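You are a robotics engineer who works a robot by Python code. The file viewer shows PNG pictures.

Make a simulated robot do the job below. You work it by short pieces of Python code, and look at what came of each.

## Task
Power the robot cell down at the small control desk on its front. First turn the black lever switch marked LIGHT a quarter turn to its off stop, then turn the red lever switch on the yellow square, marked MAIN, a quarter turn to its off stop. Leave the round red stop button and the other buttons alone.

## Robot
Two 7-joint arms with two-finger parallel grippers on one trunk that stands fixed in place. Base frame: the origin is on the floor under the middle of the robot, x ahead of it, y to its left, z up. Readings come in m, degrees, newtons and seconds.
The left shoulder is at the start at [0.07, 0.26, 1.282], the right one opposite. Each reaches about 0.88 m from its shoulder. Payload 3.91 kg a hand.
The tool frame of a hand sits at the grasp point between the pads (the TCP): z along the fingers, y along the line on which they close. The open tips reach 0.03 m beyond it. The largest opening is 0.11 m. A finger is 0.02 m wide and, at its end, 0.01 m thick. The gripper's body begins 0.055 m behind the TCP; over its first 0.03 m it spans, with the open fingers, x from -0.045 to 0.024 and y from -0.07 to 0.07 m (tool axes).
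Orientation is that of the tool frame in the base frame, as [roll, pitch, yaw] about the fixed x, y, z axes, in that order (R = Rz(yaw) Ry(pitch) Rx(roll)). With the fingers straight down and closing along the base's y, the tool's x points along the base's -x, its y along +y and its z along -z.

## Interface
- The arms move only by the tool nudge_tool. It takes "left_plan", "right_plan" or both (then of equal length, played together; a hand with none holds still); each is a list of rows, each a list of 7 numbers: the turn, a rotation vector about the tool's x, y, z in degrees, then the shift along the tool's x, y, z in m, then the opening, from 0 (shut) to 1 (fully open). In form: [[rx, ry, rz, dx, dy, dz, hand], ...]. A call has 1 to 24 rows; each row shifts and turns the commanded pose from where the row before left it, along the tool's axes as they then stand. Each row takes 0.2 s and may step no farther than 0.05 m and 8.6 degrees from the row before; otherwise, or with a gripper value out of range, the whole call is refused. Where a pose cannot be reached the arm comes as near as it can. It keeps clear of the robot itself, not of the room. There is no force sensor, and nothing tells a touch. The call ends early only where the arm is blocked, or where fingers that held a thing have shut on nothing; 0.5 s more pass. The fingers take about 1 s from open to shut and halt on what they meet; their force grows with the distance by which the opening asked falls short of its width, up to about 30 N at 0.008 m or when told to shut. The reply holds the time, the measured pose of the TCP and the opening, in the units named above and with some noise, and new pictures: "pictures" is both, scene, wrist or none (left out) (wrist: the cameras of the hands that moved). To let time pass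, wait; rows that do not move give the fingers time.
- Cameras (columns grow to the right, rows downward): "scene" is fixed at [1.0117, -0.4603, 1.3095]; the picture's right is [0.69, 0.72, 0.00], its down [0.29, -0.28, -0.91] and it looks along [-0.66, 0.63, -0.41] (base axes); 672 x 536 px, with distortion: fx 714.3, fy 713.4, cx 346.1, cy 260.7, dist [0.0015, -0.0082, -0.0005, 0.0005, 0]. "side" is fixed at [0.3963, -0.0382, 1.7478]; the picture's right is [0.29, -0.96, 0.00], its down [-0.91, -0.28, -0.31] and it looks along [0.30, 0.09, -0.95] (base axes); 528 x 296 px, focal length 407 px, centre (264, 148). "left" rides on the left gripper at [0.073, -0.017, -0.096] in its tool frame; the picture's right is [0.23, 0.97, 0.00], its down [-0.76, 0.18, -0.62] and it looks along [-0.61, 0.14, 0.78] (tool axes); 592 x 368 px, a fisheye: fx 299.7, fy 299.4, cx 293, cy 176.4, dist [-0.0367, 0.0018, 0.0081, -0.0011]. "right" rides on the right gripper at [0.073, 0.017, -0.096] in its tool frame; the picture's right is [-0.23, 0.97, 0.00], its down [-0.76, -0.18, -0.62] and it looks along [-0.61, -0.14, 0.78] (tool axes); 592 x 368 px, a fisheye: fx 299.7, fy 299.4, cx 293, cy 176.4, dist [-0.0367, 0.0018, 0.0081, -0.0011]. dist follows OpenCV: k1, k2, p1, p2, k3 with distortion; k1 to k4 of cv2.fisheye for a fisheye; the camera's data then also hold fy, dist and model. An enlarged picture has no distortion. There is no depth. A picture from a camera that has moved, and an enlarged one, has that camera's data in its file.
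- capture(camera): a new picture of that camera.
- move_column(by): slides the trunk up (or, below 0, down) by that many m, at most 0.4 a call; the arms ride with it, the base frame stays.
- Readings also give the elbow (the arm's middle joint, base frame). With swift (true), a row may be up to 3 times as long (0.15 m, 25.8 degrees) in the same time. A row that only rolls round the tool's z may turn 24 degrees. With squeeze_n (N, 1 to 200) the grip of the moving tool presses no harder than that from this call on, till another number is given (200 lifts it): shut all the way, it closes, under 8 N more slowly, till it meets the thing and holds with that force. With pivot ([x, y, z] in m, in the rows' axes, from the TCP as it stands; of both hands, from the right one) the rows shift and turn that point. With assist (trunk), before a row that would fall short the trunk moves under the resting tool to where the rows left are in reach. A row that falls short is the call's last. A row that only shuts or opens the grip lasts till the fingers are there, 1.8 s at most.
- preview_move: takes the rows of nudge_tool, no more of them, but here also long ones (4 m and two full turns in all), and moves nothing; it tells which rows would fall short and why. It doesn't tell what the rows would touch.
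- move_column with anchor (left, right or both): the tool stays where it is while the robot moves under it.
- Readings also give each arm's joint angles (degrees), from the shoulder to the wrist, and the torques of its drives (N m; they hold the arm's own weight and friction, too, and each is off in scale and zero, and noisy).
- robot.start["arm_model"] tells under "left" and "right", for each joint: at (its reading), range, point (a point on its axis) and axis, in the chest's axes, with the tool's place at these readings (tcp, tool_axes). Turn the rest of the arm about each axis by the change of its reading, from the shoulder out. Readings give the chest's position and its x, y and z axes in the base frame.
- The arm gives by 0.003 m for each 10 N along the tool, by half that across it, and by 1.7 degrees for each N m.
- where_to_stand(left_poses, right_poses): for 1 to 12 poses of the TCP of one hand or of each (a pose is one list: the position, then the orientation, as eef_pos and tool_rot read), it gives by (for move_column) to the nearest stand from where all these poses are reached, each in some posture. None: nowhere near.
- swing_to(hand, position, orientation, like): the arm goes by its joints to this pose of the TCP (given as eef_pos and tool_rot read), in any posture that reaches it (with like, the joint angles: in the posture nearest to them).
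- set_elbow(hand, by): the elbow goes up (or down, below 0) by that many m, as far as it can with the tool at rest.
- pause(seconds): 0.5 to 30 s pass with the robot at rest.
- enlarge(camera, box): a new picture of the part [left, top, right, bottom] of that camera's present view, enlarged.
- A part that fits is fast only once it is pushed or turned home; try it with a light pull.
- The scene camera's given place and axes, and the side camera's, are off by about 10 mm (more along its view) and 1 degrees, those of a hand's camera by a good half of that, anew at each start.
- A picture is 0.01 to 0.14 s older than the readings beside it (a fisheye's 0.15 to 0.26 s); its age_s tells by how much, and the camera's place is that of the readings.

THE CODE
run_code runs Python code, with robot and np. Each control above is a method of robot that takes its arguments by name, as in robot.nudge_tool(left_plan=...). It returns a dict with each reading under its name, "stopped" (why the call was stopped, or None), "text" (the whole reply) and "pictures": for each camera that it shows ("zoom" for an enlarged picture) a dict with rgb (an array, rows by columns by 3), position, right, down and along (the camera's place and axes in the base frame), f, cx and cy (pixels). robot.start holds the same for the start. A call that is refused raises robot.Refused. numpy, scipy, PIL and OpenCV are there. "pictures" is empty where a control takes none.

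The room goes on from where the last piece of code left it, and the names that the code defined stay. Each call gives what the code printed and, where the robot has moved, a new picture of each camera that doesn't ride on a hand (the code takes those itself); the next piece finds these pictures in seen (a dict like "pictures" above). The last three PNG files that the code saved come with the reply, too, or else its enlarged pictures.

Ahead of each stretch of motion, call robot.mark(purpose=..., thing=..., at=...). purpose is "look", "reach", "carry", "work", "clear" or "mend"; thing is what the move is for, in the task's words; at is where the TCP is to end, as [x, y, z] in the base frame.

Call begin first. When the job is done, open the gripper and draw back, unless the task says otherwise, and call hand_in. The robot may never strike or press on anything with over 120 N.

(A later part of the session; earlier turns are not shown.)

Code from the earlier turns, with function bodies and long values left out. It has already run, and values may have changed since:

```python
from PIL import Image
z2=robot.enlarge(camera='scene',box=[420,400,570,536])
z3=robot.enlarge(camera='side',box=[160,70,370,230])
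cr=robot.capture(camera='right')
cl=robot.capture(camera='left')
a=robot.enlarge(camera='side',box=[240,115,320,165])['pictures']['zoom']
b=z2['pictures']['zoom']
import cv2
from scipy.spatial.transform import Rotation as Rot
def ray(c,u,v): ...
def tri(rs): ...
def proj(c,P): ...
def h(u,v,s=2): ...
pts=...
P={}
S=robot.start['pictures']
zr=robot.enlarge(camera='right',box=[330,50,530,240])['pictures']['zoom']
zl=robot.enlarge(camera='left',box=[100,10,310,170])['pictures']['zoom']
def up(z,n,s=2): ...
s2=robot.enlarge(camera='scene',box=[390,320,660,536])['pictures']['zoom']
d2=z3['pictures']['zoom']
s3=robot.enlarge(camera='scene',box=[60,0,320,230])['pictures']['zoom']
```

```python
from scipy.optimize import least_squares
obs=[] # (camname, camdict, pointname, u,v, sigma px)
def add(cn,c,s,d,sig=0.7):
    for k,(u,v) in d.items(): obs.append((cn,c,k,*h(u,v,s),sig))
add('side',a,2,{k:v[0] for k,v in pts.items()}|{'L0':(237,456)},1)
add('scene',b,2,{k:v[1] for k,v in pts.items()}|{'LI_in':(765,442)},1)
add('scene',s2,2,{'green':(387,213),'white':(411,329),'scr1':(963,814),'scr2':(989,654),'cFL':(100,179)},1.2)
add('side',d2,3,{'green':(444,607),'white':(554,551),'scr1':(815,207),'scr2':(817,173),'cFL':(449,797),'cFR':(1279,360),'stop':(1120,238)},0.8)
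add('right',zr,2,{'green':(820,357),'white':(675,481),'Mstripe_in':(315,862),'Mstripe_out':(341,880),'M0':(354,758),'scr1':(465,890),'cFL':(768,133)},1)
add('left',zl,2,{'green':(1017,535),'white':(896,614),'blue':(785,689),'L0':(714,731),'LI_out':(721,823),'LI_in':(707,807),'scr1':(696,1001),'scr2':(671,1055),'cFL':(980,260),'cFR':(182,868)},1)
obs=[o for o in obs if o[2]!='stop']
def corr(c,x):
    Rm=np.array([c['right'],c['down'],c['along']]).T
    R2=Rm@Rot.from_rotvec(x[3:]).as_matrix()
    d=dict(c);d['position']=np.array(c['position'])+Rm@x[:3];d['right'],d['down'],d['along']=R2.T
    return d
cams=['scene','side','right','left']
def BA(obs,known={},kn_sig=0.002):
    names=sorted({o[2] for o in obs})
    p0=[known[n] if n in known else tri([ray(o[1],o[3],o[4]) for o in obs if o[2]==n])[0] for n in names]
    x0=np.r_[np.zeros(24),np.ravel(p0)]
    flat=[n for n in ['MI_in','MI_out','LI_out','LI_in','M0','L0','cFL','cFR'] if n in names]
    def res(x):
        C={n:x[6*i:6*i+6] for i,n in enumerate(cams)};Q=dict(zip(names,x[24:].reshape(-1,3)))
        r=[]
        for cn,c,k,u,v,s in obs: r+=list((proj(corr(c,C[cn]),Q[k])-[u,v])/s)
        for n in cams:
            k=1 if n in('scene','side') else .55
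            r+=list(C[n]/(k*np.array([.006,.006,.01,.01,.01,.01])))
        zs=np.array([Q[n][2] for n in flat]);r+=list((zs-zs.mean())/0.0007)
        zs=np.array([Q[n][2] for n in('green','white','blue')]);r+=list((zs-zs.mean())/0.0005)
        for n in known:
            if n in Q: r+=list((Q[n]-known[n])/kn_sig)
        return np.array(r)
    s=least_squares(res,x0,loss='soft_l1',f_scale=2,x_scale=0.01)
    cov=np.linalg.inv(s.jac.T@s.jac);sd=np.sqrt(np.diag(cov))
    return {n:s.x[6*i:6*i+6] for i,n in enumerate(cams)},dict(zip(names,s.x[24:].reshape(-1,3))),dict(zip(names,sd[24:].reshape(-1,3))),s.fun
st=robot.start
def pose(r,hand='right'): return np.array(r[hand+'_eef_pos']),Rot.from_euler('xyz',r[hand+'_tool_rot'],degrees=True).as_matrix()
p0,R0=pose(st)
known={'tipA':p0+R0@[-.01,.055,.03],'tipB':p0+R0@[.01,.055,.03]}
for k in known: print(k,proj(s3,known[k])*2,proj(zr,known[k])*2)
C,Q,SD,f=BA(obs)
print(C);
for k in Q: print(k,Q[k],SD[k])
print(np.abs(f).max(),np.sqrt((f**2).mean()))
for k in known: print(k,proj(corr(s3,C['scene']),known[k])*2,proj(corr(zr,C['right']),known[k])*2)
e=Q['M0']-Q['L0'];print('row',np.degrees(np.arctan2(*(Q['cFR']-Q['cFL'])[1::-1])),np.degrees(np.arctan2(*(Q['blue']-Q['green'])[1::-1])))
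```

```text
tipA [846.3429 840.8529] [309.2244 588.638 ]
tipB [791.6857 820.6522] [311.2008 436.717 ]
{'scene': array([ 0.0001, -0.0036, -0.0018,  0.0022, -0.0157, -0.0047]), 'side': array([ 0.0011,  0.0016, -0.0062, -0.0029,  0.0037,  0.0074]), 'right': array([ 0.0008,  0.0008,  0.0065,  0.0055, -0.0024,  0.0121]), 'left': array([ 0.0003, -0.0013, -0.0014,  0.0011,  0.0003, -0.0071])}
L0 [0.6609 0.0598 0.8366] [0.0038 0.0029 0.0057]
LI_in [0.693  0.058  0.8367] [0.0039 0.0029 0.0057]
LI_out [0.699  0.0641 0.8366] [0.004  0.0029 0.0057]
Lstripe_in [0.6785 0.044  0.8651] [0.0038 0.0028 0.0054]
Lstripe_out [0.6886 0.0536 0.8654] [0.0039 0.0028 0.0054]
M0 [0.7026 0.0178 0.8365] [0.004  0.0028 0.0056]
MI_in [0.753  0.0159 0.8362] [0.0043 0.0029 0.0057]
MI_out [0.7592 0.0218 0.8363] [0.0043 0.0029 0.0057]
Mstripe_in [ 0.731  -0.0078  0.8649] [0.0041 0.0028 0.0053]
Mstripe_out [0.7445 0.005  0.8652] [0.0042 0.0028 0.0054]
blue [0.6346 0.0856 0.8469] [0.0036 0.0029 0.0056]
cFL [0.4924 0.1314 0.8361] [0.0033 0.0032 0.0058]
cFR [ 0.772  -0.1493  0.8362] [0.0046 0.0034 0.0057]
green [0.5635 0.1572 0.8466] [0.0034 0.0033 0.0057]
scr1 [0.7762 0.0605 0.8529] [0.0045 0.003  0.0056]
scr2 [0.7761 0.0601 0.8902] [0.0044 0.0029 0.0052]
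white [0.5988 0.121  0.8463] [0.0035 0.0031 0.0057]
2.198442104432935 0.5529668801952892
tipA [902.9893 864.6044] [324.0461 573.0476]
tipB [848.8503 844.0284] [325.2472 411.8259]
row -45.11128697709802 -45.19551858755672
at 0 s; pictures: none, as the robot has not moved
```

```python
add('scene',s3,2,{'tipA':(897,886),'tipB':(846,868)},1.5)
C,Q,SD,f=BA(obs,known)
print(C)
for k in Q: print(k,Q[k],SD[k])
u=np.array([np.cos(np.radians(44.8)),np.sin(np.radians(44.8)),0]);w=np.array([-u[1],u[0],0])
def onz(c,uu,vv,z,s=2):
    o,d=ray(c,*h(uu,vv,s));return o+d*(z-o[2])/d[2]
zd=Q['M0'][2]
ac=corr(a,C['side']);bc=corr(b,C['scene'])
def centre(I,O): return I+u*((O-I)@u)
Lc=centre(Q['LI_in'],Q['L0']);Mc=centre(Q['MI_in'],Q['M0']);print('centres',Lc,Mc)
# heights: intersect scene rays with lever's near face
def onplane(c,uu,vv,p,n,s=2):
    o,d=ray(c,*h(uu,vv,s));return o+d*((p-o)@n)/(d@n)
for nm,cc,px in (('L',Lc,[(480,396),(738,402),(472,280),(748,290)]),('M',Mc,[(500,808),(890,818),(492,690),(908,700)])):
    for p in px:
        q=onplane(bc,*p,cc-0.006*w,w)-cc;print(nm,p,q@u,q[2])
for nm,cc,px,dz in (('L',Lc,[(259,392),(430,388),(345,311),(345,472)],.009),('M',Mc,[(553,228),(781,228),(667,120),(667,334)],.009),('Ltop',Lc,[(358,445),(403,426),(286,300),(328,284)],.027),('Mtop',Mc,[(703,302),(749,281),(597,110),(643,93)],.027)):
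    for p in px:
        q=onz(ac,*p,zd+dz)-cc;print(nm,p,round(q@u,4),round(q@w,4),round(np.hypot(*q[:2]),4))
AM=st['arm_model']
def fk(q,hand='right'):
    m=AM[hand];T=np.eye(4);ps=[]
    for i in range(7):
        p=np.array(m['point'][i]);ax=np.array(m['axis'][i]);ax=ax/np.linalg.norm(ax)
        ps.append(T[:3,:3]@p+T[:3,3])
        R=Rot.from_rotvec(ax*np.radians(q[i]-m['at'][i])).as_matrix()
        A=np.eye(4);A[:3,:3]=R;A[:3,3]=p-R@p;T=T@A
    return T[:3,:3]@m['tcp']+T[:3,3],T[:3,:3]@np.array(m['tool_axes']).T,np.array(ps)
def ik(p,R,q0,cz,hand='right',wreg=1e-5,free7=False):
    rg=np.array(AM[hand]['range'],float)
    if free7: rg[6]=[-720,720]
    def res(q):
        a_,b_,_=fk(q,hand)
        return np.r_[a_+[.0008,.0008,cz]-p,0.2*Rot.from_matrix(b_@R.T).as_rotvec(),wreg*(q-q0)]
    s=least_squares(res,np.clip(q0,rg[:,0]+.1,rg[:,1]-.1),bounds=(rg[:,0],rg[:,1]))
    return s.x,np.linalg.norm(s.fun[:6])
Rd=np.diag([-1.,1,-1])
def Rz(d): return Rot.from_euler('z',d,degrees=True).as_matrix()
def ori(yaw,lean=0,head=0):
    # wrist leans toward heading 'head'
    ax=np.array([-np.sin(np.radians(head)),np.cos(np.radians(head)),0])
    return Rot.from_rotvec(ax*np.radians(lean)).as_matrix()@Rz(yaw)@Rd
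q0=np.array(st['right_joint angles'])
for cz in (1.2,1.14,1.08):
  for nm,cc in (('L',Lc),('M',Mc)):
    for lean in (0,5,10,15,20):
        R=ori(45,lean,205);p=cc+[0,0,.02]-R[:,2]*0.024
        q,e=ik(p,R,np.array([90,0,-100,40,-70,0,-190.]),cz,free7=True)
        print(cz,nm,lean,q.round(0),round(e,4),(fk(q)[2][3]+[0,0,cz]).round(3))
```

```text
{'scene': array([ 0.0005, -0.0077,  0.0009,  0.0023, -0.0161, -0.0025]), 'side': array([ 0.0005,  0.0013, -0.0062, -0.0033,  0.0033,  0.0078]), 'right': array([ 0.0016,  0.0015,  0.0045,  0.0049, -0.0014,  0.0137]), 'left': array([ 0.0004, -0.0006, -0.0033,  0.0005, -0.0001, -0.0071])}
L0 [0.6594 0.0602 0.8411] [0.0031 0.0025 0.0039]
LI_in [0.6912 0.0584 0.8413] [0.0033 0.0026 0.0039]
LI_out [0.6972 0.0644 0.8411] [0.0033 0.0026 0.0039]
Lstripe_in [0.6769 0.0445 0.8696] [0.0031 0.0024 0.0035]
Lstripe_out [0.6869 0.054  0.8698] [0.0032 0.0025 0.0036]
M0 [0.7008 0.0184 0.8411] [0.0033 0.0024 0.0038]
MI_in [0.751  0.0164 0.8407] [0.0036 0.0025 0.0039]
MI_out [0.7572 0.0223 0.8408] [0.0036 0.0026 0.0039]
Mstripe_in [ 0.729  -0.0071  0.8693] [0.0034 0.0024 0.0035]
Mstripe_out [0.7425 0.0056 0.8696] [0.0035 0.0024 0.0036]
blue [0.6331 0.0858 0.8515] [0.003  0.0026 0.0037]
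cFL [0.4917 0.1315 0.8408] [0.0027 0.0028 0.0038]
cFR [ 0.7698 -0.1479  0.8408] [0.0039 0.0028 0.0039]
green [0.5624 0.1571 0.8511] [0.0028 0.0029 0.0038]
scr1 [0.7741 0.0608 0.8573] [0.0038 0.0027 0.0039]
scr2 [0.7741 0.0604 0.8943] [0.0037 0.0026 0.0035]
tipA [ 0.4465 -0.0801  1.0983] [0.0018 0.0016 0.0015]
tipB [ 0.427  -0.0797  1.0977] [0.0018 0.0016 0.0015]
white [0.5976 0.1211 0.8509] [0.0029 0.0027 0.0038]
centres [0.6761 0.0433 0.8413] [ 0.7267 -0.0077  0.8407]
L (480, 396) -0.016638108740706637 0.011077793702556127
L (738, 402) 0.015941823437075453 0.011040225846480234
L (472, 280) -0.01882302940029426 0.029098073618876175
L (748, 290) 0.015727931625960905 0.02847462579979143
M (500, 808) -0.022722990410745957 0.009896690766726501
M (890, 818) 0.022025617200031215 0.009866248313497805
M (492, 690) -0.024792947803052228 0.027182966743501624
M (908, 700) 0.022424320692337036 0.02719967951411084
L (259, 392) 0.0071 0.015 0.0166
L (430, 388) -0.0081 -0.0152 0.0172
L (345, 311) 0.014 -0.008 0.0161
L (345, 472) -0.0155 0.0078 0.0173
M (553, 228) 0.0099 0.0191 0.0215
M (781, 228) -0.0116 -0.021 0.024
M (667, 120) 0.0192 -0.0123 0.0228
M (667, 334) -0.0203 0.01 0.0227
Ltop (358, 445) -0.0167 0.0057 0.0176
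Ltop (403, 426) -0.0174 -0.0038 0.0178
Ltop (286, 300) 0.0159 0.004 0.0164
Ltop (328, 284) 0.015 -0.0047 0.0157
Mtop (703, 302) -0.0227 0.0046 0.0231
Mtop (749, 281) -0.0231 -0.0054 0.0237
Mtop (597, 110) 0.0221 0.0033 0.0223
Mtop (643, 93) 0.0209 -0.0064 0.0219
1.2 L 0 [  93.  -23. -147.   31.  -46.   47. -240.] 0.0226 [ 0.412 -0.097  1.194]
1.2 L 5 [  94.  -23. -147.   32.  -45.   44. -239.] 0.0088 [ 0.412 -0.097  1.196]
1.2 L 10 [  94.  -21. -139.   35.  -49.   35. -243.] 0.0 [ 0.416 -0.105  1.199]
1.2 L 15 [  93.  -15. -124.   44.  -54.   17. -247.] 0.0 [ 0.43  -0.139  1.204]
1.2 L 20 [  93.  -10. -119.   54.  -52.    6. -245.] 0.0 [ 0.438 -0.169  1.207]
1.2 M 0 [  90.  -20. -147.   22.  -49.   47. -250.] 0.0375 [ 0.421 -0.118  1.173]
1.2 M 5 [  89.  -20. -147.   21.  -47.   46. -250.] 0.0229 [ 0.42  -0.117  1.17 ]
1.2 M 10 [  89.  -20. -147.   20.  -46.   44. -249.] 0.0084 [ 0.419 -0.116  1.166]
1.2 M 15 [  92.  -16. -142.   32.  -43.   34. -246.] 0.0 [ 0.429 -0.139  1.19 ]
1.2 M 20 [  93.   -9. -127.   42.  -47.   17. -251.] 0.0 [ 0.44  -0.175  1.199]
1.14 L 0 [ 100.  -23. -147.   34.  -47.   52. -239.] 0.0193 [ 0.411 -0.097  1.176]
1.14 L 5 [ 101.  -23. -147.   36.  -46.   49. -237.] 0.0055 [ 0.41  -0.097  1.179]
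1.14 L 10 [ 100.  -20. -135.   38.  -54.   36. -244.] 0.0 [ 0.416 -0.111  1.182]
1.14 L 15 [  99.  -13. -120.   47.  -59.   19. -247.] 0.0 [ 0.429 -0.147  1.184]
1.14 L 20 [  99.   -8. -115.   57.  -57.    8. -245.] 0.0 [ 0.437 -0.177  1.186]
1.14 M 0 [  96.  -20. -147.   25.  -51.   52. -250.] 0.0343 [ 0.421 -0.118  1.153]
1.14 M 5 [  96.  -20. -147.   24.  -50.   50. -250.] 0.0194 [ 0.421 -0.117  1.15 ]
1.14 M 10 [  95.  -20. -147.   23.  -49.   49. -249.] 0.0046 [ 0.421 -0.116  1.147]
1.14 M 15 [  99.  -14. -137.   36.  -48.   35. -248.] 0.0 [ 0.43  -0.146  1.174]
1.14 M 20 [  99.   -8. -123.   46.  -52.   18. -251.] 0.0 [ 0.44  -0.183  1.179]
1.08 L 0 [ 107.  -23. -147.   36.  -48.   57. -239.] 0.019 [ 0.404 -0.097  1.154]
1.08 L 5 [ 107.  -23. -147.   37.  -47.   54. -237.] 0.005 [ 0.404 -0.097  1.157]
1.08 L 10 [ 107.  -20. -135.   40.  -56.   42. -244.] 0.0 [ 0.409 -0.111  1.162]
1.08 L 15 [ 105.  -13. -118.   47.  -63.   23. -248.] 0.0 [ 0.423 -0.146  1.162]
1.08 L 20 [ 105.   -8. -112.   57.  -62.   11. -245.] 0.0 [ 0.431 -0.179  1.162]
1.08 M 0 [ 103.  -19. -147.   27.  -53.   56. -250.] 0.0345 [ 0.419 -0.119  1.132]
1.08 M 5 [ 102.  -19. -147.   26.  -52.   54. -250.] 0.0195 [ 0.418 -0.118  1.13 ]
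1.08 M 10 [ 102.  -20. -147.   25.  -51.   53. -249.] 0.0046 [ 0.418 -0.117  1.127]
1.08 M 15 [ 105.  -14. -137.   38.  -51.   39. -248.] 0.0 [ 0.425 -0.147  1.153]
1.08 M 20 [ 104.   -8. -122.   46.  -56.   22. -252.] 0.0 [ 0.434 -0.184  1.156]
at 0 s; pictures: none, as the robot has not moved
```

```python
TH=44.8
def grip_R(theta,lean,head):
    z=-np.array([np.sin(np.radians(lean))*np.cos(np.radians(head)),np.sin(np.radians(lean))*np.sin(np.radians(head)),np.cos(np.radians(lean))])
    d=np.array([np.cos(np.radians(theta)),np.sin(np.radians(theta)),0])
    y=np.cross(z,d);y/=np.linalg.norm(y);x=np.cross(y,z)
    return np.array([x,y,z]).T
def eul(R): return list(Rot.from_matrix(R).as_euler('xyz',degrees=True))
for lean in (13,14,15,16):
  ps=[]
  for nm,cc in (('L',Lc),('M',Mc)):
    for th in (TH,TH+93):
        R=grip_R(th,lean,205);p=cc+[0,0,.021]-R[:,2]*0.025
        ps.append([float(x) for x in list(p)+eul(R)])
        ps.append([float(x) for x in list(p-R[:,2]*.04)+eul(R)])
        q,e=ik(p,R,np.array([99,-13,-125,45,-55,25,-70.]),1.14)
        cam=p+R@[.073,.017,-.096]
        print(lean,nm,th,q.round(0),round(e,4),'cam to wall',round(.087-(cam-cc)@u,3),(fk(q)[2][4:6]+[0,0,1.14]).round(3).tolist())
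  print(lean,robot.where_to_stand(right_poses=ps)['text'])
zz=robot.enlarge(camera='side',box=[0,20,220,210])['pictures']['zoom'];up(zz,'zz',2)
print(proj(corr(zz,C['side']),S['left']['position'])*2, proj(corr(s3,C['scene']),S['right']['position'])*2)
```

```text
13 L 44.8 [ 100.  -16. -125.   44.  -58.   25.  -67.] 0.0 cam to wall 0.041 [[0.587, 0.028, 1.135], [0.631, 0.022, 1.072]]
13 L 137.8 [ 108.  -19. -147.   54.  -32.   35. -136.] 0.0 cam to wall 0.098 [[0.575, 0.015, 1.124], [0.631, 0.022, 1.072]]
13 M 44.8 [  98.  -17. -141.   30.  -49.   41.  -69.] 0.0 cam to wall 0.041 [[0.624, -0.013, 1.12], [0.682, -0.029, 1.071]]
13 M 137.8 [ 100.  -16. -147.   37.  -40.   43. -152.] 0.0 cam to wall 0.098 [[0.62, -0.021, 1.118], [0.682, -0.029, 1.071]]
13 by: -0.2
14 L 44.8 [ 100.  -15. -124.   46.  -57.   23.  -66.] 0.0 cam to wall 0.043 [[0.585, 0.024, 1.135], [0.628, 0.021, 1.071]]
14 L 137.8 [ 108.  -18. -147.   56.  -31.   33. -135.] 0.0 cam to wall 0.1 [[0.572, 0.013, 1.124], [0.628, 0.02, 1.071]]
14 M 44.8 [  98.  -16. -137.   31.  -51.   37.  -71.] 0.0 cam to wall 0.043 [[0.624, -0.016, 1.123], [0.679, -0.03, 1.07]]
14 M 137.8 [ 102.  -15. -147.   40.  -37.   40. -149.] 0.0 cam to wall 0.1 [[0.618, -0.026, 1.118], [0.679, -0.031, 1.07]]
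14 by: -0.2
15 L 44.8 [ 101.  -14. -123.   49.  -57.   20.  -65.] 0.0 cam to wall 0.046 [[0.583, 0.021, 1.135], [0.625, 0.019, 1.07]]
15 L 137.8 [ 109.  -18. -147.   58.  -30.   32. -134.] 0.0 cam to wall 0.102 [[0.57, 0.01, 1.124], [0.625, 0.019, 1.07]]
15 M 44.8 [  98.  -14. -133.   34.  -52.   33.  -72.] 0.0 cam to wall 0.046 [[0.623, -0.019, 1.125], [0.675, -0.032, 1.069]]
15 M 137.8 [ 103.  -14. -147.   43.  -35.   38. -147.] 0.0 cam to wall 0.102 [[0.615, -0.03, 1.118], [0.675, -0.032, 1.069]]
15 by: -0.2
16 L 44.8 [ 101.  -12. -122.   51.  -56.   18.  -64.] 0.0 cam to wall 0.048 [[0.58, 0.017, 1.135], [0.621, 0.018, 1.069]]
16 L 137.8 [ 109.  -17. -147.   59.  -30.   30. -133.] 0.0 cam to wall 0.104 [[0.568, 0.008, 1.124], [0.621, 0.017, 1.069]]
16 M 44.8 [  98.  -13. -131.   36.  -53.   30.  -73.] 0.0 cam to wall 0.048 [[0.622, -0.023, 1.127], [0.672, -0.033, 1.068]]
16 M 137.8 [ 104.  -14. -147.   46.  -34.   36. -145.] 0.0 cam to wall 0.104 [[0.613, -0.034, 1.118], [0.672, -0.034, 1.068]]
16 by: -0.2
[360.3569 506.5361] [470.2348 244.1305]
at 0 s; pictures: scene, side, zz.png
```

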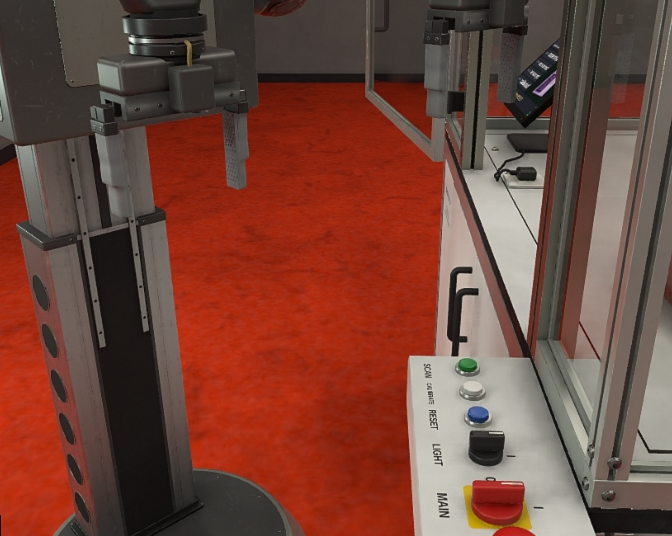

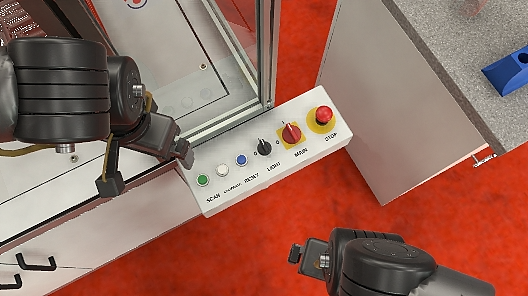

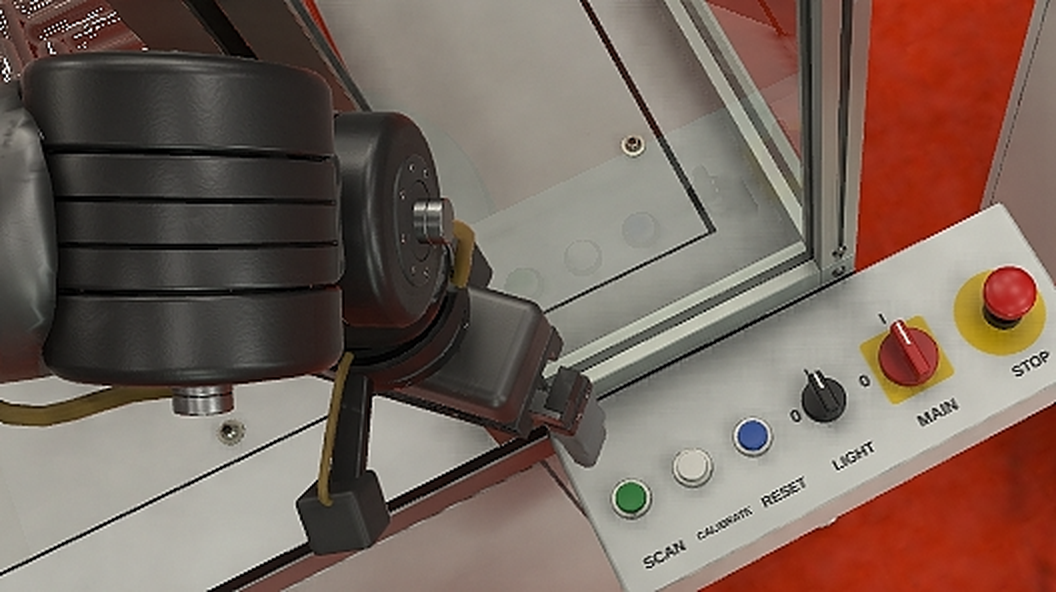

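```python
LEAN,HEAD=16,208
def grasp_pose(cc,th,back=0):
    R=grip_R(th,LEAN,HEAD);return cc+[0,0,.021]-R[:,2]*(0.025+back),R
def rows_from(p,R,way):
    rows=[]
    for p2,R2,g in way:
        rows.append([float(x) for x in [*np.degrees(Rot.from_matrix(R.T@R2).as_rotvec()),*(R.T@(p2-p)),g]]);p,R=p2,R2
    return rows
def trap(n,k):
    v=np.minimum(1,np.minimum(np.arange(1,n+1),np.arange(n,0,-1))/(k+1));return np.cumsum(v)/v.sum()
def slerp(Ra,Rb,s): return Ra@Rot.from_rotvec(s*Rot.from_matrix(Ra.T@Rb).as_rotvec()).as_matrix()
pL,RL=grasp_pose(Lc,TH,0.04)
robot.mark(purpose='reach',thing='black lever switch marked LIGHT',at=[float(x) for x in grasp_pose(Lc,TH)[0]])
r=robot.move_column(by=-0.13);print(r['text'])
p,R=pose(r);OPEN=0.33
n=20
way=[(p+(pL-p)*s,slerp(R,RL,t),1+(OPEN-1)*t) for s,t in zip(trap(n,7),trap(n,2))]
rows=rows_from(p,R,way)
print(np.array(rows).round(3))
print(robot.preview_move(right_plan=rows)['text'])
longway=[(pL,RL,OPEN),(*grasp_pose(Lc,TH),OPEN),(*grasp_pose(Lc,TH+93),OPEN),(*grasp_pose(Lc,TH+93,.04),OPEN),(*grasp_pose(Mc,TH,.04),OPEN),(*grasp_pose(Mc,TH),OPEN),(*grasp_pose(Mc,TH+93),OPEN)]
print(robot.preview_move(right_plan=rows_from(p,R,longway))['text'])
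```

```text
t: 2.2
left_eef_pos: [0.522, 0.178, 1.0555]
left_tool_rot: [-179.9, -0.1, -179.9]
left_gripper_width: 0.1101
left_joint angles: [119.5, 23.0, -104.5, 98.9, -83.5, 26.3, 164.0]
left_joint torques: [22.3, -1.47, 6.49, -2.06, 0.28, -0.02, -0.13]
left_elbow: [0.3884, 0.3802, 1.3239]
right_eef_pos: [0.437, -0.1354, 1.0009]
right_tool_rot: [-180.0, 0.2, -179.9]
right_gripper_width: 0.1099
right_joint angles: [123.2, 19.4, -112.4, 121.3, -64.7, 21.2, -169.6]
right_joint torques: [18.72, -1.36, 5.31, -5.55, 0.35, -0.02, 0.06]
right_elbow: [0.3835, -0.3609, 1.3424]
trunk travel left (down, up): [-0.662, 0.278]
chest position: [-0.0009, -0.0, 1.1526]
chest axes: [[1.0, 0.0, 0.0003], [0.0, 1.0, 0.0], [-0.0003, 0.0, 1.0]]
[[-0.371  0.036  2.475 -0.002  0.002  0.001  0.988]
 [-0.742  0.072  4.949 -0.004  0.003  0.001  0.963]
 [-1.113  0.108  7.424 -0.006  0.006  0.002  0.926]
 [-1.113  0.108  7.424 -0.007  0.008  0.003  0.888]
 [-1.113  0.108  7.424 -0.007  0.011  0.004  0.851]
 [-1.113  0.108  7.424 -0.006  0.015  0.005  0.814]
 [-1.113  0.108  7.424 -0.005  0.018  0.007  0.777]
 [-1.113  0.108  7.424 -0.003  0.021  0.008  0.739]
 [-1.113  0.108  7.424 -0.001  0.021  0.008  0.702]
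 [-1.113  0.108  7.424  0.002  0.021  0.009  0.665]
 [-1.113  0.108  7.424  0.005  0.02   0.009  0.628]
 [-1.113  0.108  7.424  0.007  0.019  0.009  0.591]
 [-1.113  0.108  7.424  0.009  0.018  0.01   0.553]
 [-1.113  0.108  7.424  0.01   0.014  0.009  0.516]
 [-1.113  0.108  7.424  0.01   0.011  0.008  0.479]
 [-1.113  0.108  7.424  0.01   0.008  0.007  0.442]
 [-1.113  0.108  7.424  0.008  0.005  0.006  0.404]
 [-1.113  0.108  7.424  0.007  0.003  0.004  0.367]
 [-0.742  0.072  4.949  0.005  0.001  0.003  0.342]
 [-0.371  0.036  2.475  0.002  0.     0.001  0.33 ]]
every row is in reach
every row is in reach
at 2 s; pictures: scene, side
```

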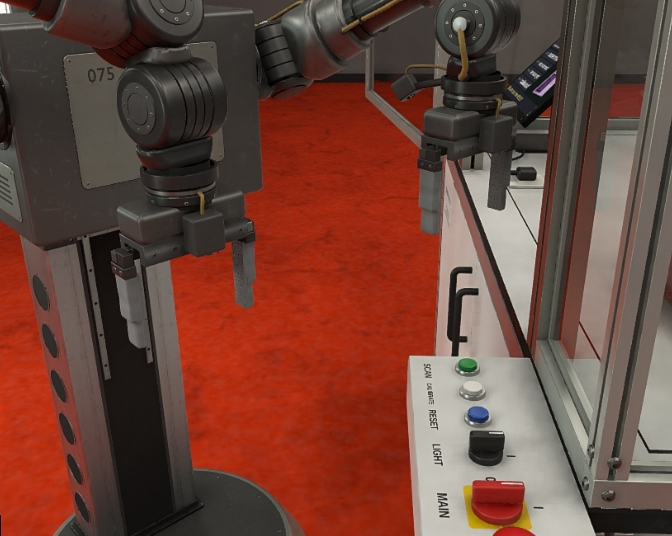

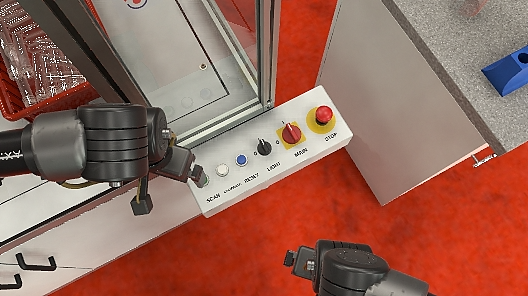

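```python
r=robot.nudge_tool(right_plan=rows,pictures='wrist');print(r['text'])
cmd=(pL,RL)
print(pL,eul(RL))
w1=robot.capture(camera='right')['pictures']['right'];up(w1,'w1')
s4=robot.enlarge(camera='scene',box=[410,345,570,485])['pictures']['zoom'];up(s4,'s4')
c0=proj(w1,Lc+[0,0,.02]);print(c0)
w1z=robot.enlarge(camera='right',box=[140,50,420,260])['pictures']['zoom'];up(w1z,'w1z')
```

```text
t: 6.7
left_eef_pos: [0.5217, 0.1801, 1.0545]
left_tool_rot: [-179.9, -0.1, -179.9]
left_gripper_width: 0.1101
left_joint angles: [119.4, 23.0, -104.5, 98.8, -83.5, 26.3, 163.9]
left_joint torques: [22.11, -0.99, 7.54, -1.93, 0.19, -0.01, -0.26]
left_elbow: [0.3873, 0.3822, 1.3229]
right_eef_pos: [0.6588, 0.0358, 0.922]
right_tool_rot: [175.3, -15.3, 46.2]
right_gripper_width: 0.036
right_joint angles: [98.6, -8.4, -105.8, 51.9, -68.1, 8.3, -72.1]
right_joint torques: [26.5, 0.37, 5.22, -5.42, 0.93, -0.06, -0.13]
right_elbow: [0.4382, -0.177, 1.1996]
right joints allow a turn about the tool's z of: [260.0, -130.0]
trunk travel left (down, up): [-0.662, 0.278]
chest position: [-0.0004, 0.0001, 1.1525]
chest axes: [[1.0, 0.0, -0.0002], [0.0, 1.0, -0.0001], [0.0002, 0.0001, 1.0]]
[0.6602 0.0349 0.9247] [np.float64(175.08898544922056), np.float64(-15.24644811817503), np.float64(46.0944081404009)]
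[291.7092 103.597 ]
at 7 s; pictures: scene, side, w1.png, s4.png, w1z.png
```

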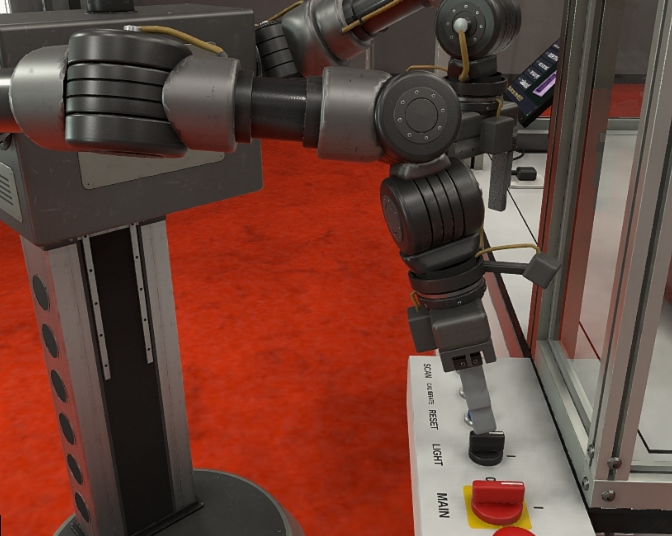

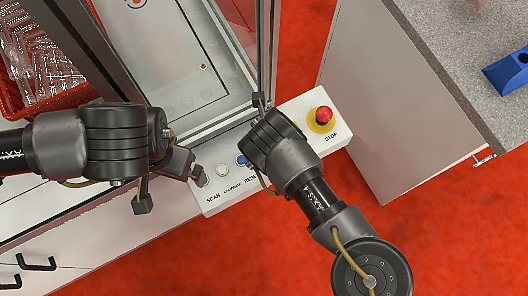

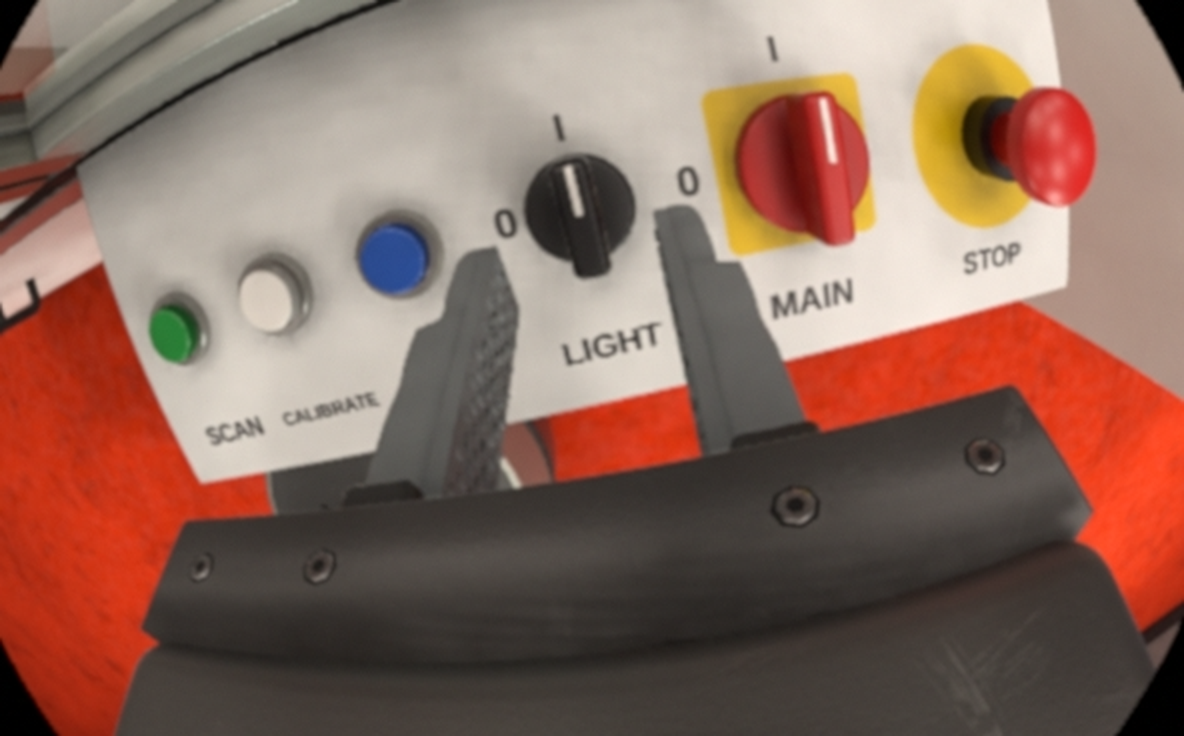

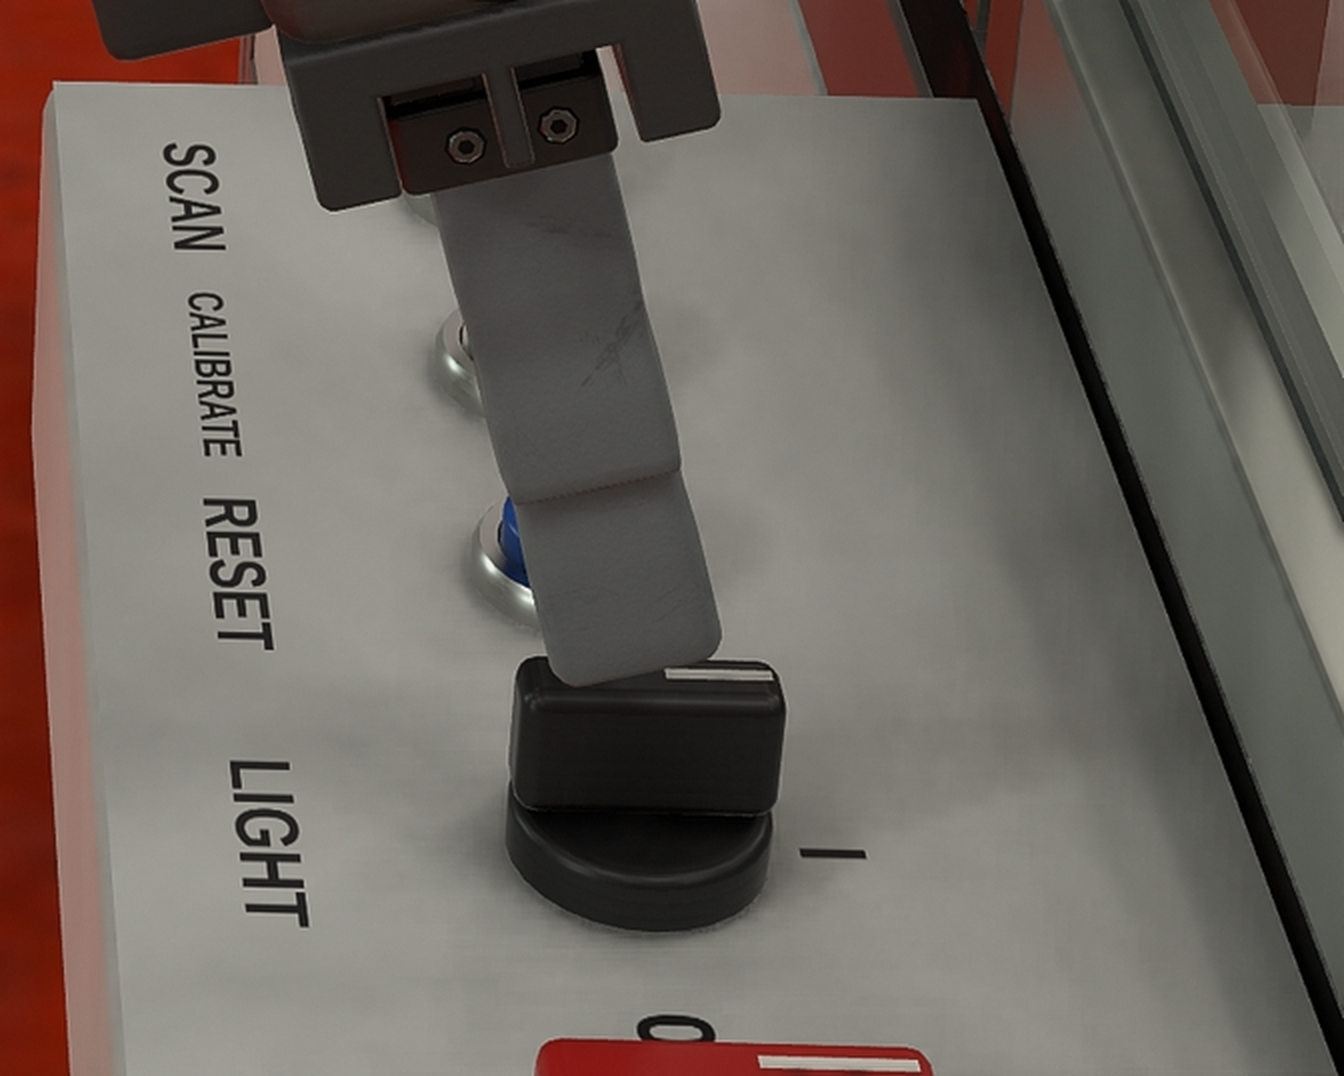

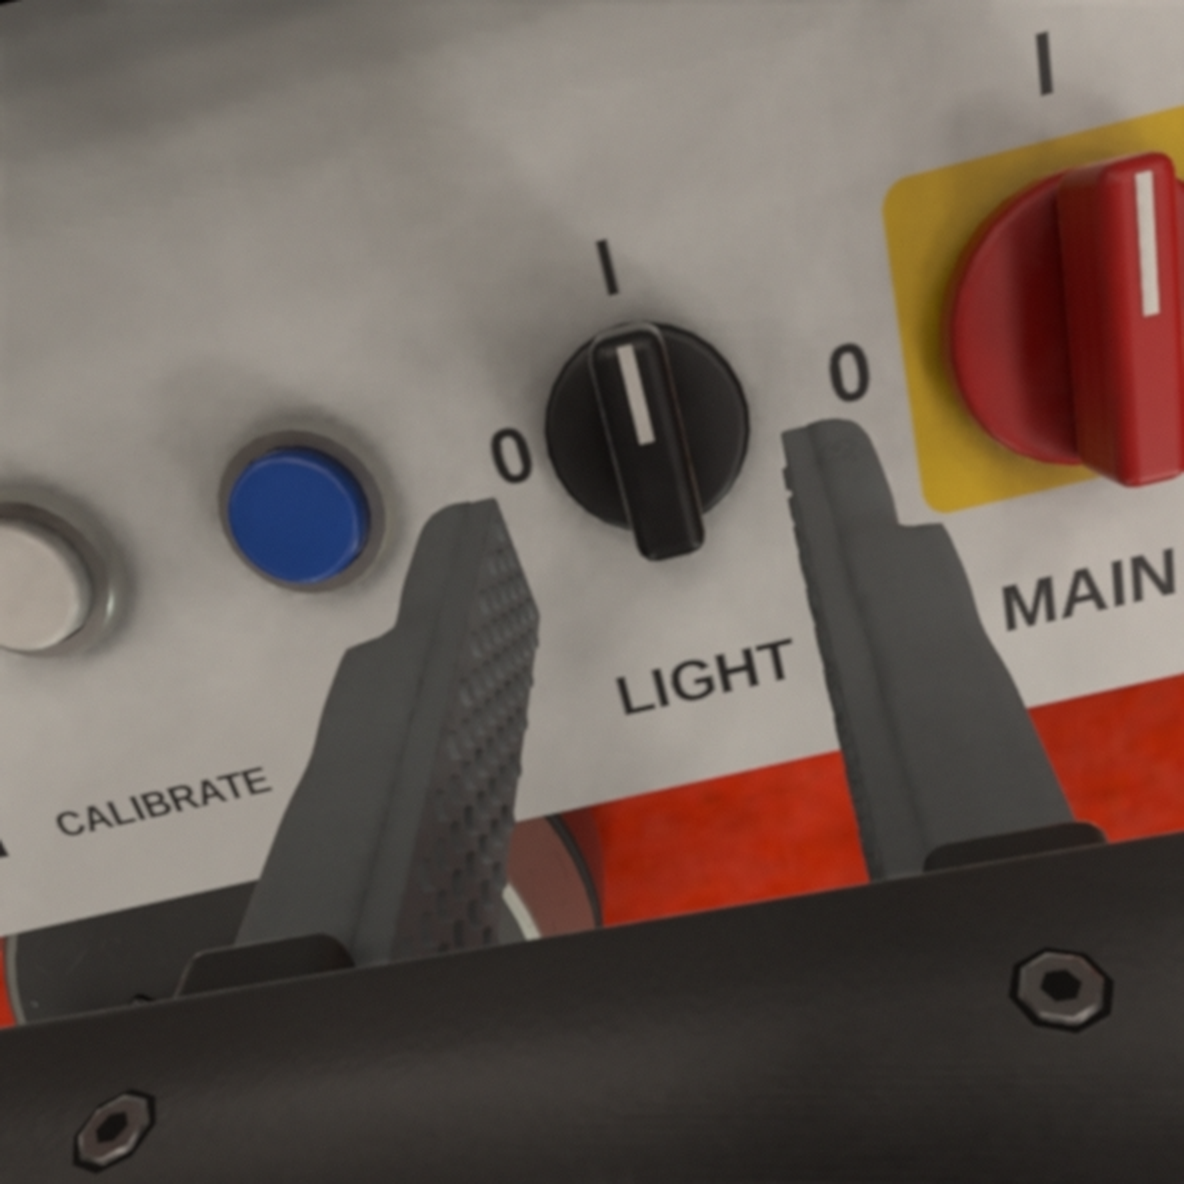

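```python
rr=[robot.capture(camera='right') for _ in range(4)]
print([x.get('right_eef_pos') for x in rr])
p1,R1=pose(r)
known.update({'t1':p1+R1@[.01,-.018,.03],'t2':p1+R1@[-.01,-.018,.03],'t3':p1+R1@[.01,.018,.03]})
add('right',w1z,2,{'t1':(495,498),'t2':(539,612),'t3':(782,434),'Lstripe_in':(647,443),'Lstripe_out':(624,346),'LI_in':(613,294),'LI_out':(602,240),'L0':(511,456),'M0':(849,372),'MI_in':(1047,95),'MI_out':(1042,33),'Mstripe_in':(1151,314),'Mstripe_out':(1143,172),'blue':(295,519)},1)
add('right',w1,2,{'green':(170,336),'white':(265,301),'cFL':(201,482),'cFR':(1067,286)},1)
add('right',zr,2,{'tipA':(314,578),'tipB':(314,432)},1.5)
C,Q,SD,f=BA(obs,known,0.001)
print(C,np.abs(f).max(),np.sqrt((f**2).mean()))
for k in Q: print(k,Q[k],SD[k],(Q[k]-known[k]) if k in known else '')
Lc2=centre(Q['LI_in'],Q['L0']);Mc2=centre(Q['MI_in'],Q['M0']);print('centres',Lc2,Mc2,Lc2-Lc,Mc2-Mc)
print('row',np.degrees(np.arctan2(*(Q['cFR']-Q['cFL'])[1::-1])),np.degrees(np.arctan2(*(Q['M0']-Q['green'])[1::-1])))
print(R1.T@(Lc2+[0,0,.021]-p1))
```

```text
[None, None, None, None]
{'scene': array([ 0.0014, -0.0076,  0.0085,  0.0046, -0.0195, -0.0048]), 'side': array([-0.0001,  0.0016, -0.0069, -0.0049,  0.0039,  0.0054]), 'right': array([-0.0012,  0.0011,  0.003 ,  0.0033,  0.0037,  0.0126]), 'left': array([ 0.0003, -0.0015, -0.0056,  0.0012, -0.0014, -0.0095])} 2.293275142658704 0.5917356851711378
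L0 [0.6562 0.0593 0.8451] [0.0005 0.0005 0.0015] 
LI_in [0.6878 0.0578 0.8449] [0.0005 0.0005 0.0015] 
LI_out [0.6938 0.0635 0.845 ] [0.0005 0.0005 0.0015] 
Lstripe_in [0.6739 0.0435 0.8731] [0.0005 0.0005 0.0014] 
Lstripe_out [0.6837 0.0532 0.8733] [0.0005 0.0005 0.0014] 
M0 [0.6978 0.0177 0.8451] [0.0005 0.0005 0.0015] 
MI_in [0.7475 0.0157 0.845 ] [0.0006 0.0005 0.0015] 
MI_out [0.7536 0.0216 0.845 ] [0.0006 0.0006 0.0015] 
Mstripe_in [ 0.7261 -0.0077  0.8732] [0.0005 0.0005 0.0014] 
Mstripe_out [0.7392 0.0052 0.8733] [0.0005 0.0005 0.0014] 
blue [0.6303 0.0848 0.8549] [0.0006 0.0006 0.0014] 
cFL [0.4894 0.1298 0.8443] [0.0008 0.0009 0.0014] 
cFR [ 0.7669 -0.148   0.8449] [0.001  0.001  0.0016] 
green [0.5597 0.1555 0.8545] [0.0008 0.0008 0.0014] 
scr1 [0.7702 0.0599 0.8613] [0.0008 0.0008 0.0017] 
scr2 [0.7702 0.0596 0.8978] [0.0008 0.0008 0.0016] 
t1 [0.6604 0.0586 0.8943] [0.0006 0.0006 0.001 ] [ 0.0004 -0.0008 -0.0001]
t2 [0.6481 0.0457 0.8887] [0.0007 0.0005 0.001 ] [ 0.0014  0.0002 -0.0004]
t3 [0.6865 0.0323 0.8974] [0.0005 0.0006 0.001 ] [ 0.0011 -0.0017  0.0002]
tipA [ 0.4468 -0.0805  1.0989] [0.0006 0.0006 0.0007] [-0.     -0.001   0.0004]
tipB [ 0.4279 -0.0806  1.0986] [0.0006 0.0006 0.0008] [ 0.0012 -0.001   0.0002]
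white [0.5948 0.12   0.8543] [0.0007 0.0007 0.0014] 
centres [0.6726 0.0427 0.8449] [ 0.7235 -0.0082  0.845 ] [-0.0034 -0.0006  0.0037] [-0.0032 -0.0004  0.0042]
row -45.03721428515163 -44.932680515294926
[-0.0007  0.0004  0.0581]
at 7 s; pictures: none, as the robot has not moved
```

```python
Lc,Mc=Lc2,Mc2;TH=45.0
robot.mark(purpose='reach',thing='black lever switch marked LIGHT',at=[float(x) for x in grasp_pose(Lc,TH,.001)[0]])
d=np.array([-.0007,.0006,.032])
rows=[[0,0,0,*map(float,d*s),OPEN] for s in np.diff(np.r_[0,trap(4,1)])]+[[0,0,0,0,0,0,0]]
r=robot.nudge_tool(right_plan=rows,squeeze_n=25);print(r['text'])
def look(box=[410,345,570,485]):
    global wz,sz
    wz=robot.enlarge(camera='right',box=[170,40,410,230])['pictures']['zoom'];up(wz,'wz')
    sz=robot.enlarge(camera='scene',box=box)['pictures']['zoom'];up(sz,'sz')
look([430,385,550,485])
p,R=pose(r);print(R.T@(Lc+[0,0,.021]-p))
```

```text
t: 9.0
left_eef_pos: [0.5216, 0.1802, 1.0546]
left_tool_rot: [-179.9, -0.1, -179.9]
left_gripper_width: 0.1101
left_joint angles: [119.4, 23.0, -104.5, 98.8, -83.5, 26.3, 163.9]
left_joint torques: [21.92, -1.94, 7.16, -1.34, 0.17, -0.01, -0.24]
left_elbow: [0.3873, 0.3822, 1.3229]
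right_eef_pos: [0.6667, 0.0404, 0.8908]
right_tool_rot: [176.1, -15.1, 45.9]
right_gripper_width: 0.0119
right_joint angles: [95.3, -10.7, -108.2, 46.1, -65.5, 9.6, -74.6]
right_joint torques: [28.35, 1.43, 4.59, -6.29, 0.88, -1.14, -0.15]
right_elbow: [0.4372, -0.1567, 1.179]
right joints allow a turn about the tool's z of: [310.0, -130.0]
trunk travel left (down, up): [-0.662, 0.278]
chest position: [-0.0005, 0.0003, 1.1525]
chest axes: [[1.0, 0.0002, -0.0001], [-0.0002, 1.0, -0.0002], [0.0001, 0.0002, 1.0]]
[-0.0009  0.0009  0.0256]
at 9 s; pictures: scene, side, wz.png, sz.png
```

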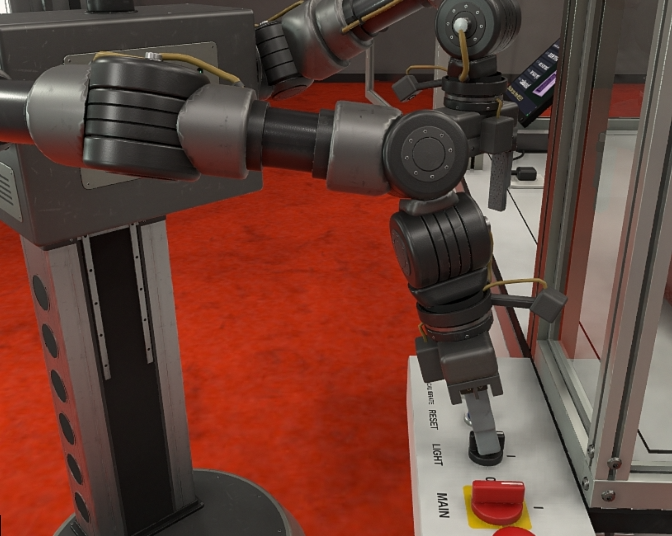

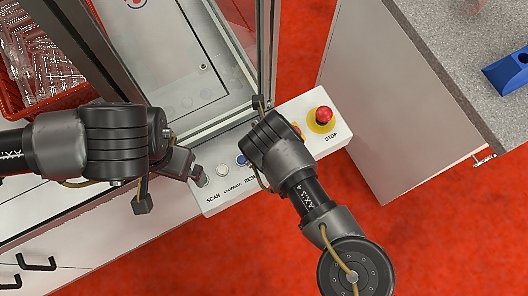

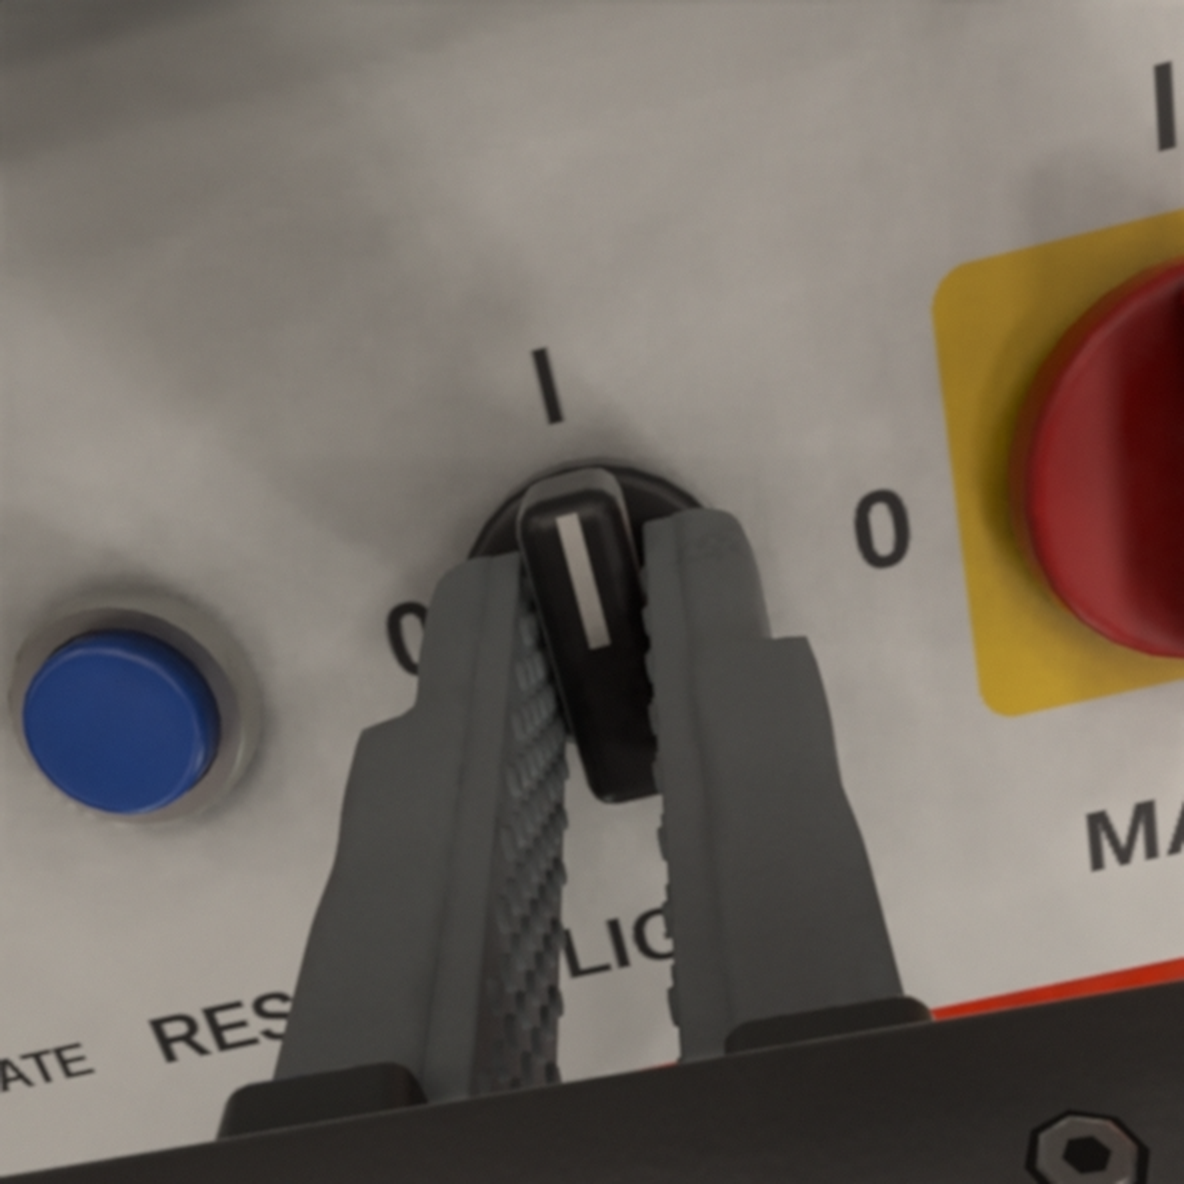

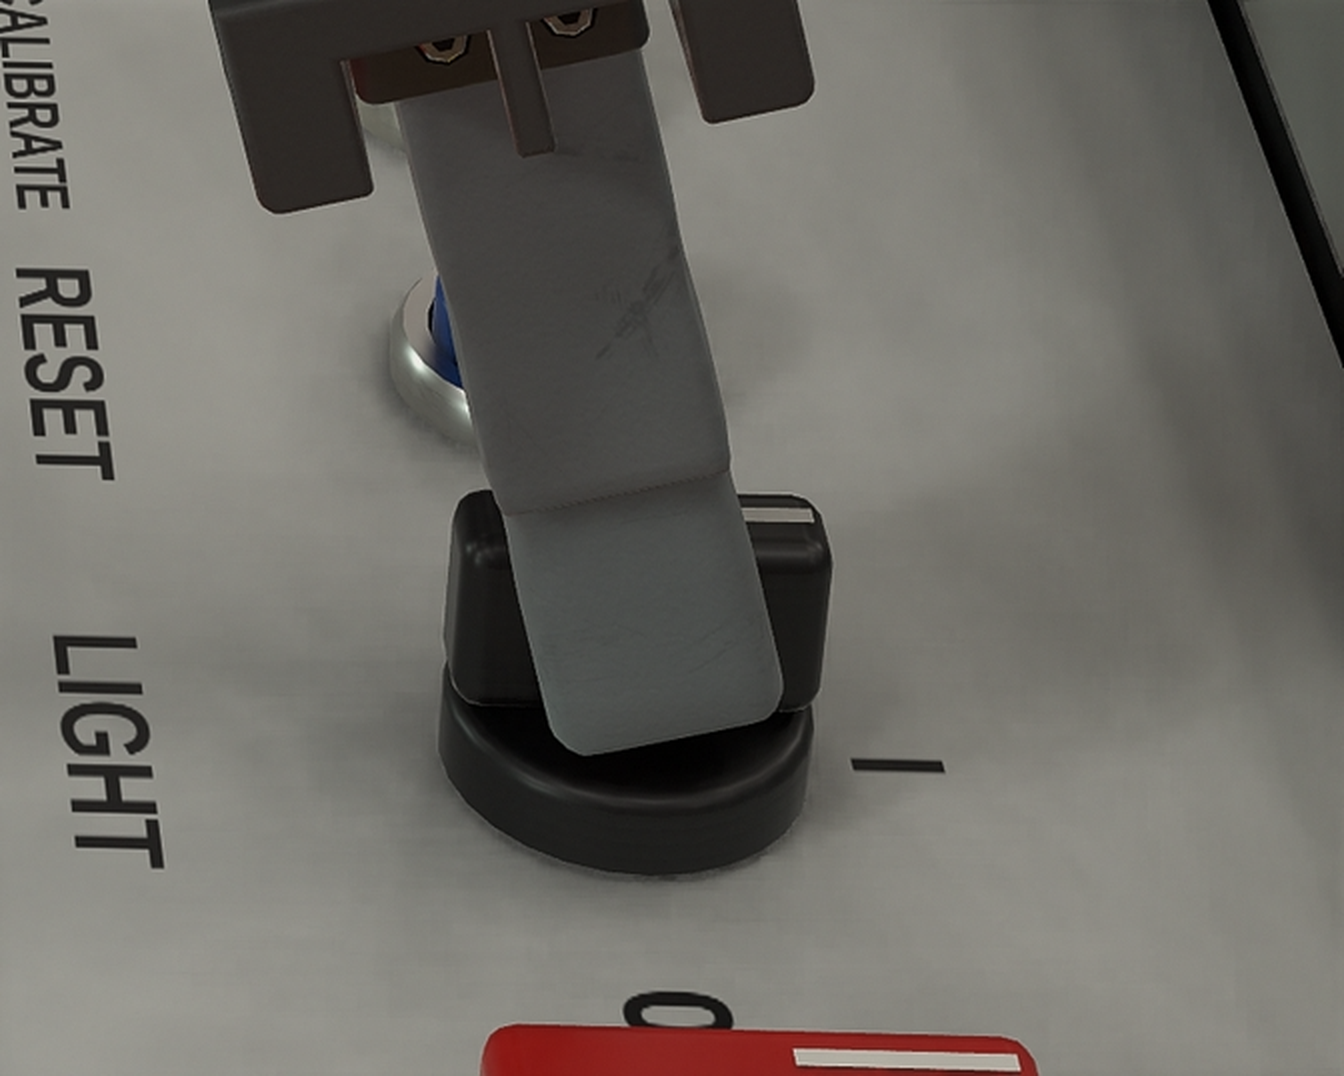

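```python
ang=np.degrees(Rot.from_matrix(grip_R(TH,LEAN,HEAD).T@grip_R(TH+90,LEAN,HEAD)).as_rotvec());print(ang)
A=ang[2]-1.0
robot.mark(purpose='work',thing='black lever switch marked LIGHT',at=[float(x) for x in p])
ds=np.diff(np.r_[0,trap(14,2)])
rows=[[0,0,float(A*s),0,0,float(-0.0015*s),0] for s in ds]
r=robot.nudge_tool(right_plan=rows);print(r['text'])
look([430,385,550,485])
p,R=pose(r);print(R.T@(Lc+[0,0,.021]-p))
def heading(R):
    d=np.cross([0,0,1],R[:,1]);return np.degrees(np.arctan2(d[1],d[0]))
print(heading(R))
```

```text
[ -0.      0.    -88.734]
t: 12.2
left_eef_pos: [0.5229, 0.1807, 1.0539]
left_tool_rot: [-179.8, -0.2, -179.9]
left_gripper_width: 0.1101
left_joint angles: [119.4, 23.0, -104.5, 98.8, -83.5, 26.3, 163.9]
left_joint torques: [21.89, -0.57, 6.49, -1.4, 0.1, 0.1, -0.13]
left_elbow: [0.3873, 0.3822, 1.3229]
right_eef_pos: [0.6667, 0.0409, 0.8909]
right_tool_rot: [165.6, 4.0, 134.4]
right_gripper_width: 0.0141
right_joint angles: [103.3, -13.4, -130.6, 54.3, -47.5, 24.1, -146.2]
right_joint torques: [29.33, 3.33, 3.01, -8.69, 0.01, -0.76, -0.23]
right_elbow: [0.4271, -0.1496, 1.2199]
right joints allow a turn about the tool's z of: [360.0, -40.0]
trunk travel left (down, up): [-0.662, 0.278]
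chest position: [0.0012, 0.0004, 1.1536]
chest axes: [[1.0, 0.0, -0.0009], [0.0, 1.0, -0.0008], [0.0009, 0.0008, 1.0]]
[-0.0011 -0.0009  0.0257]
135.42608167134898
at 12 s; pictures: scene, side, wz.png, sz.png
```

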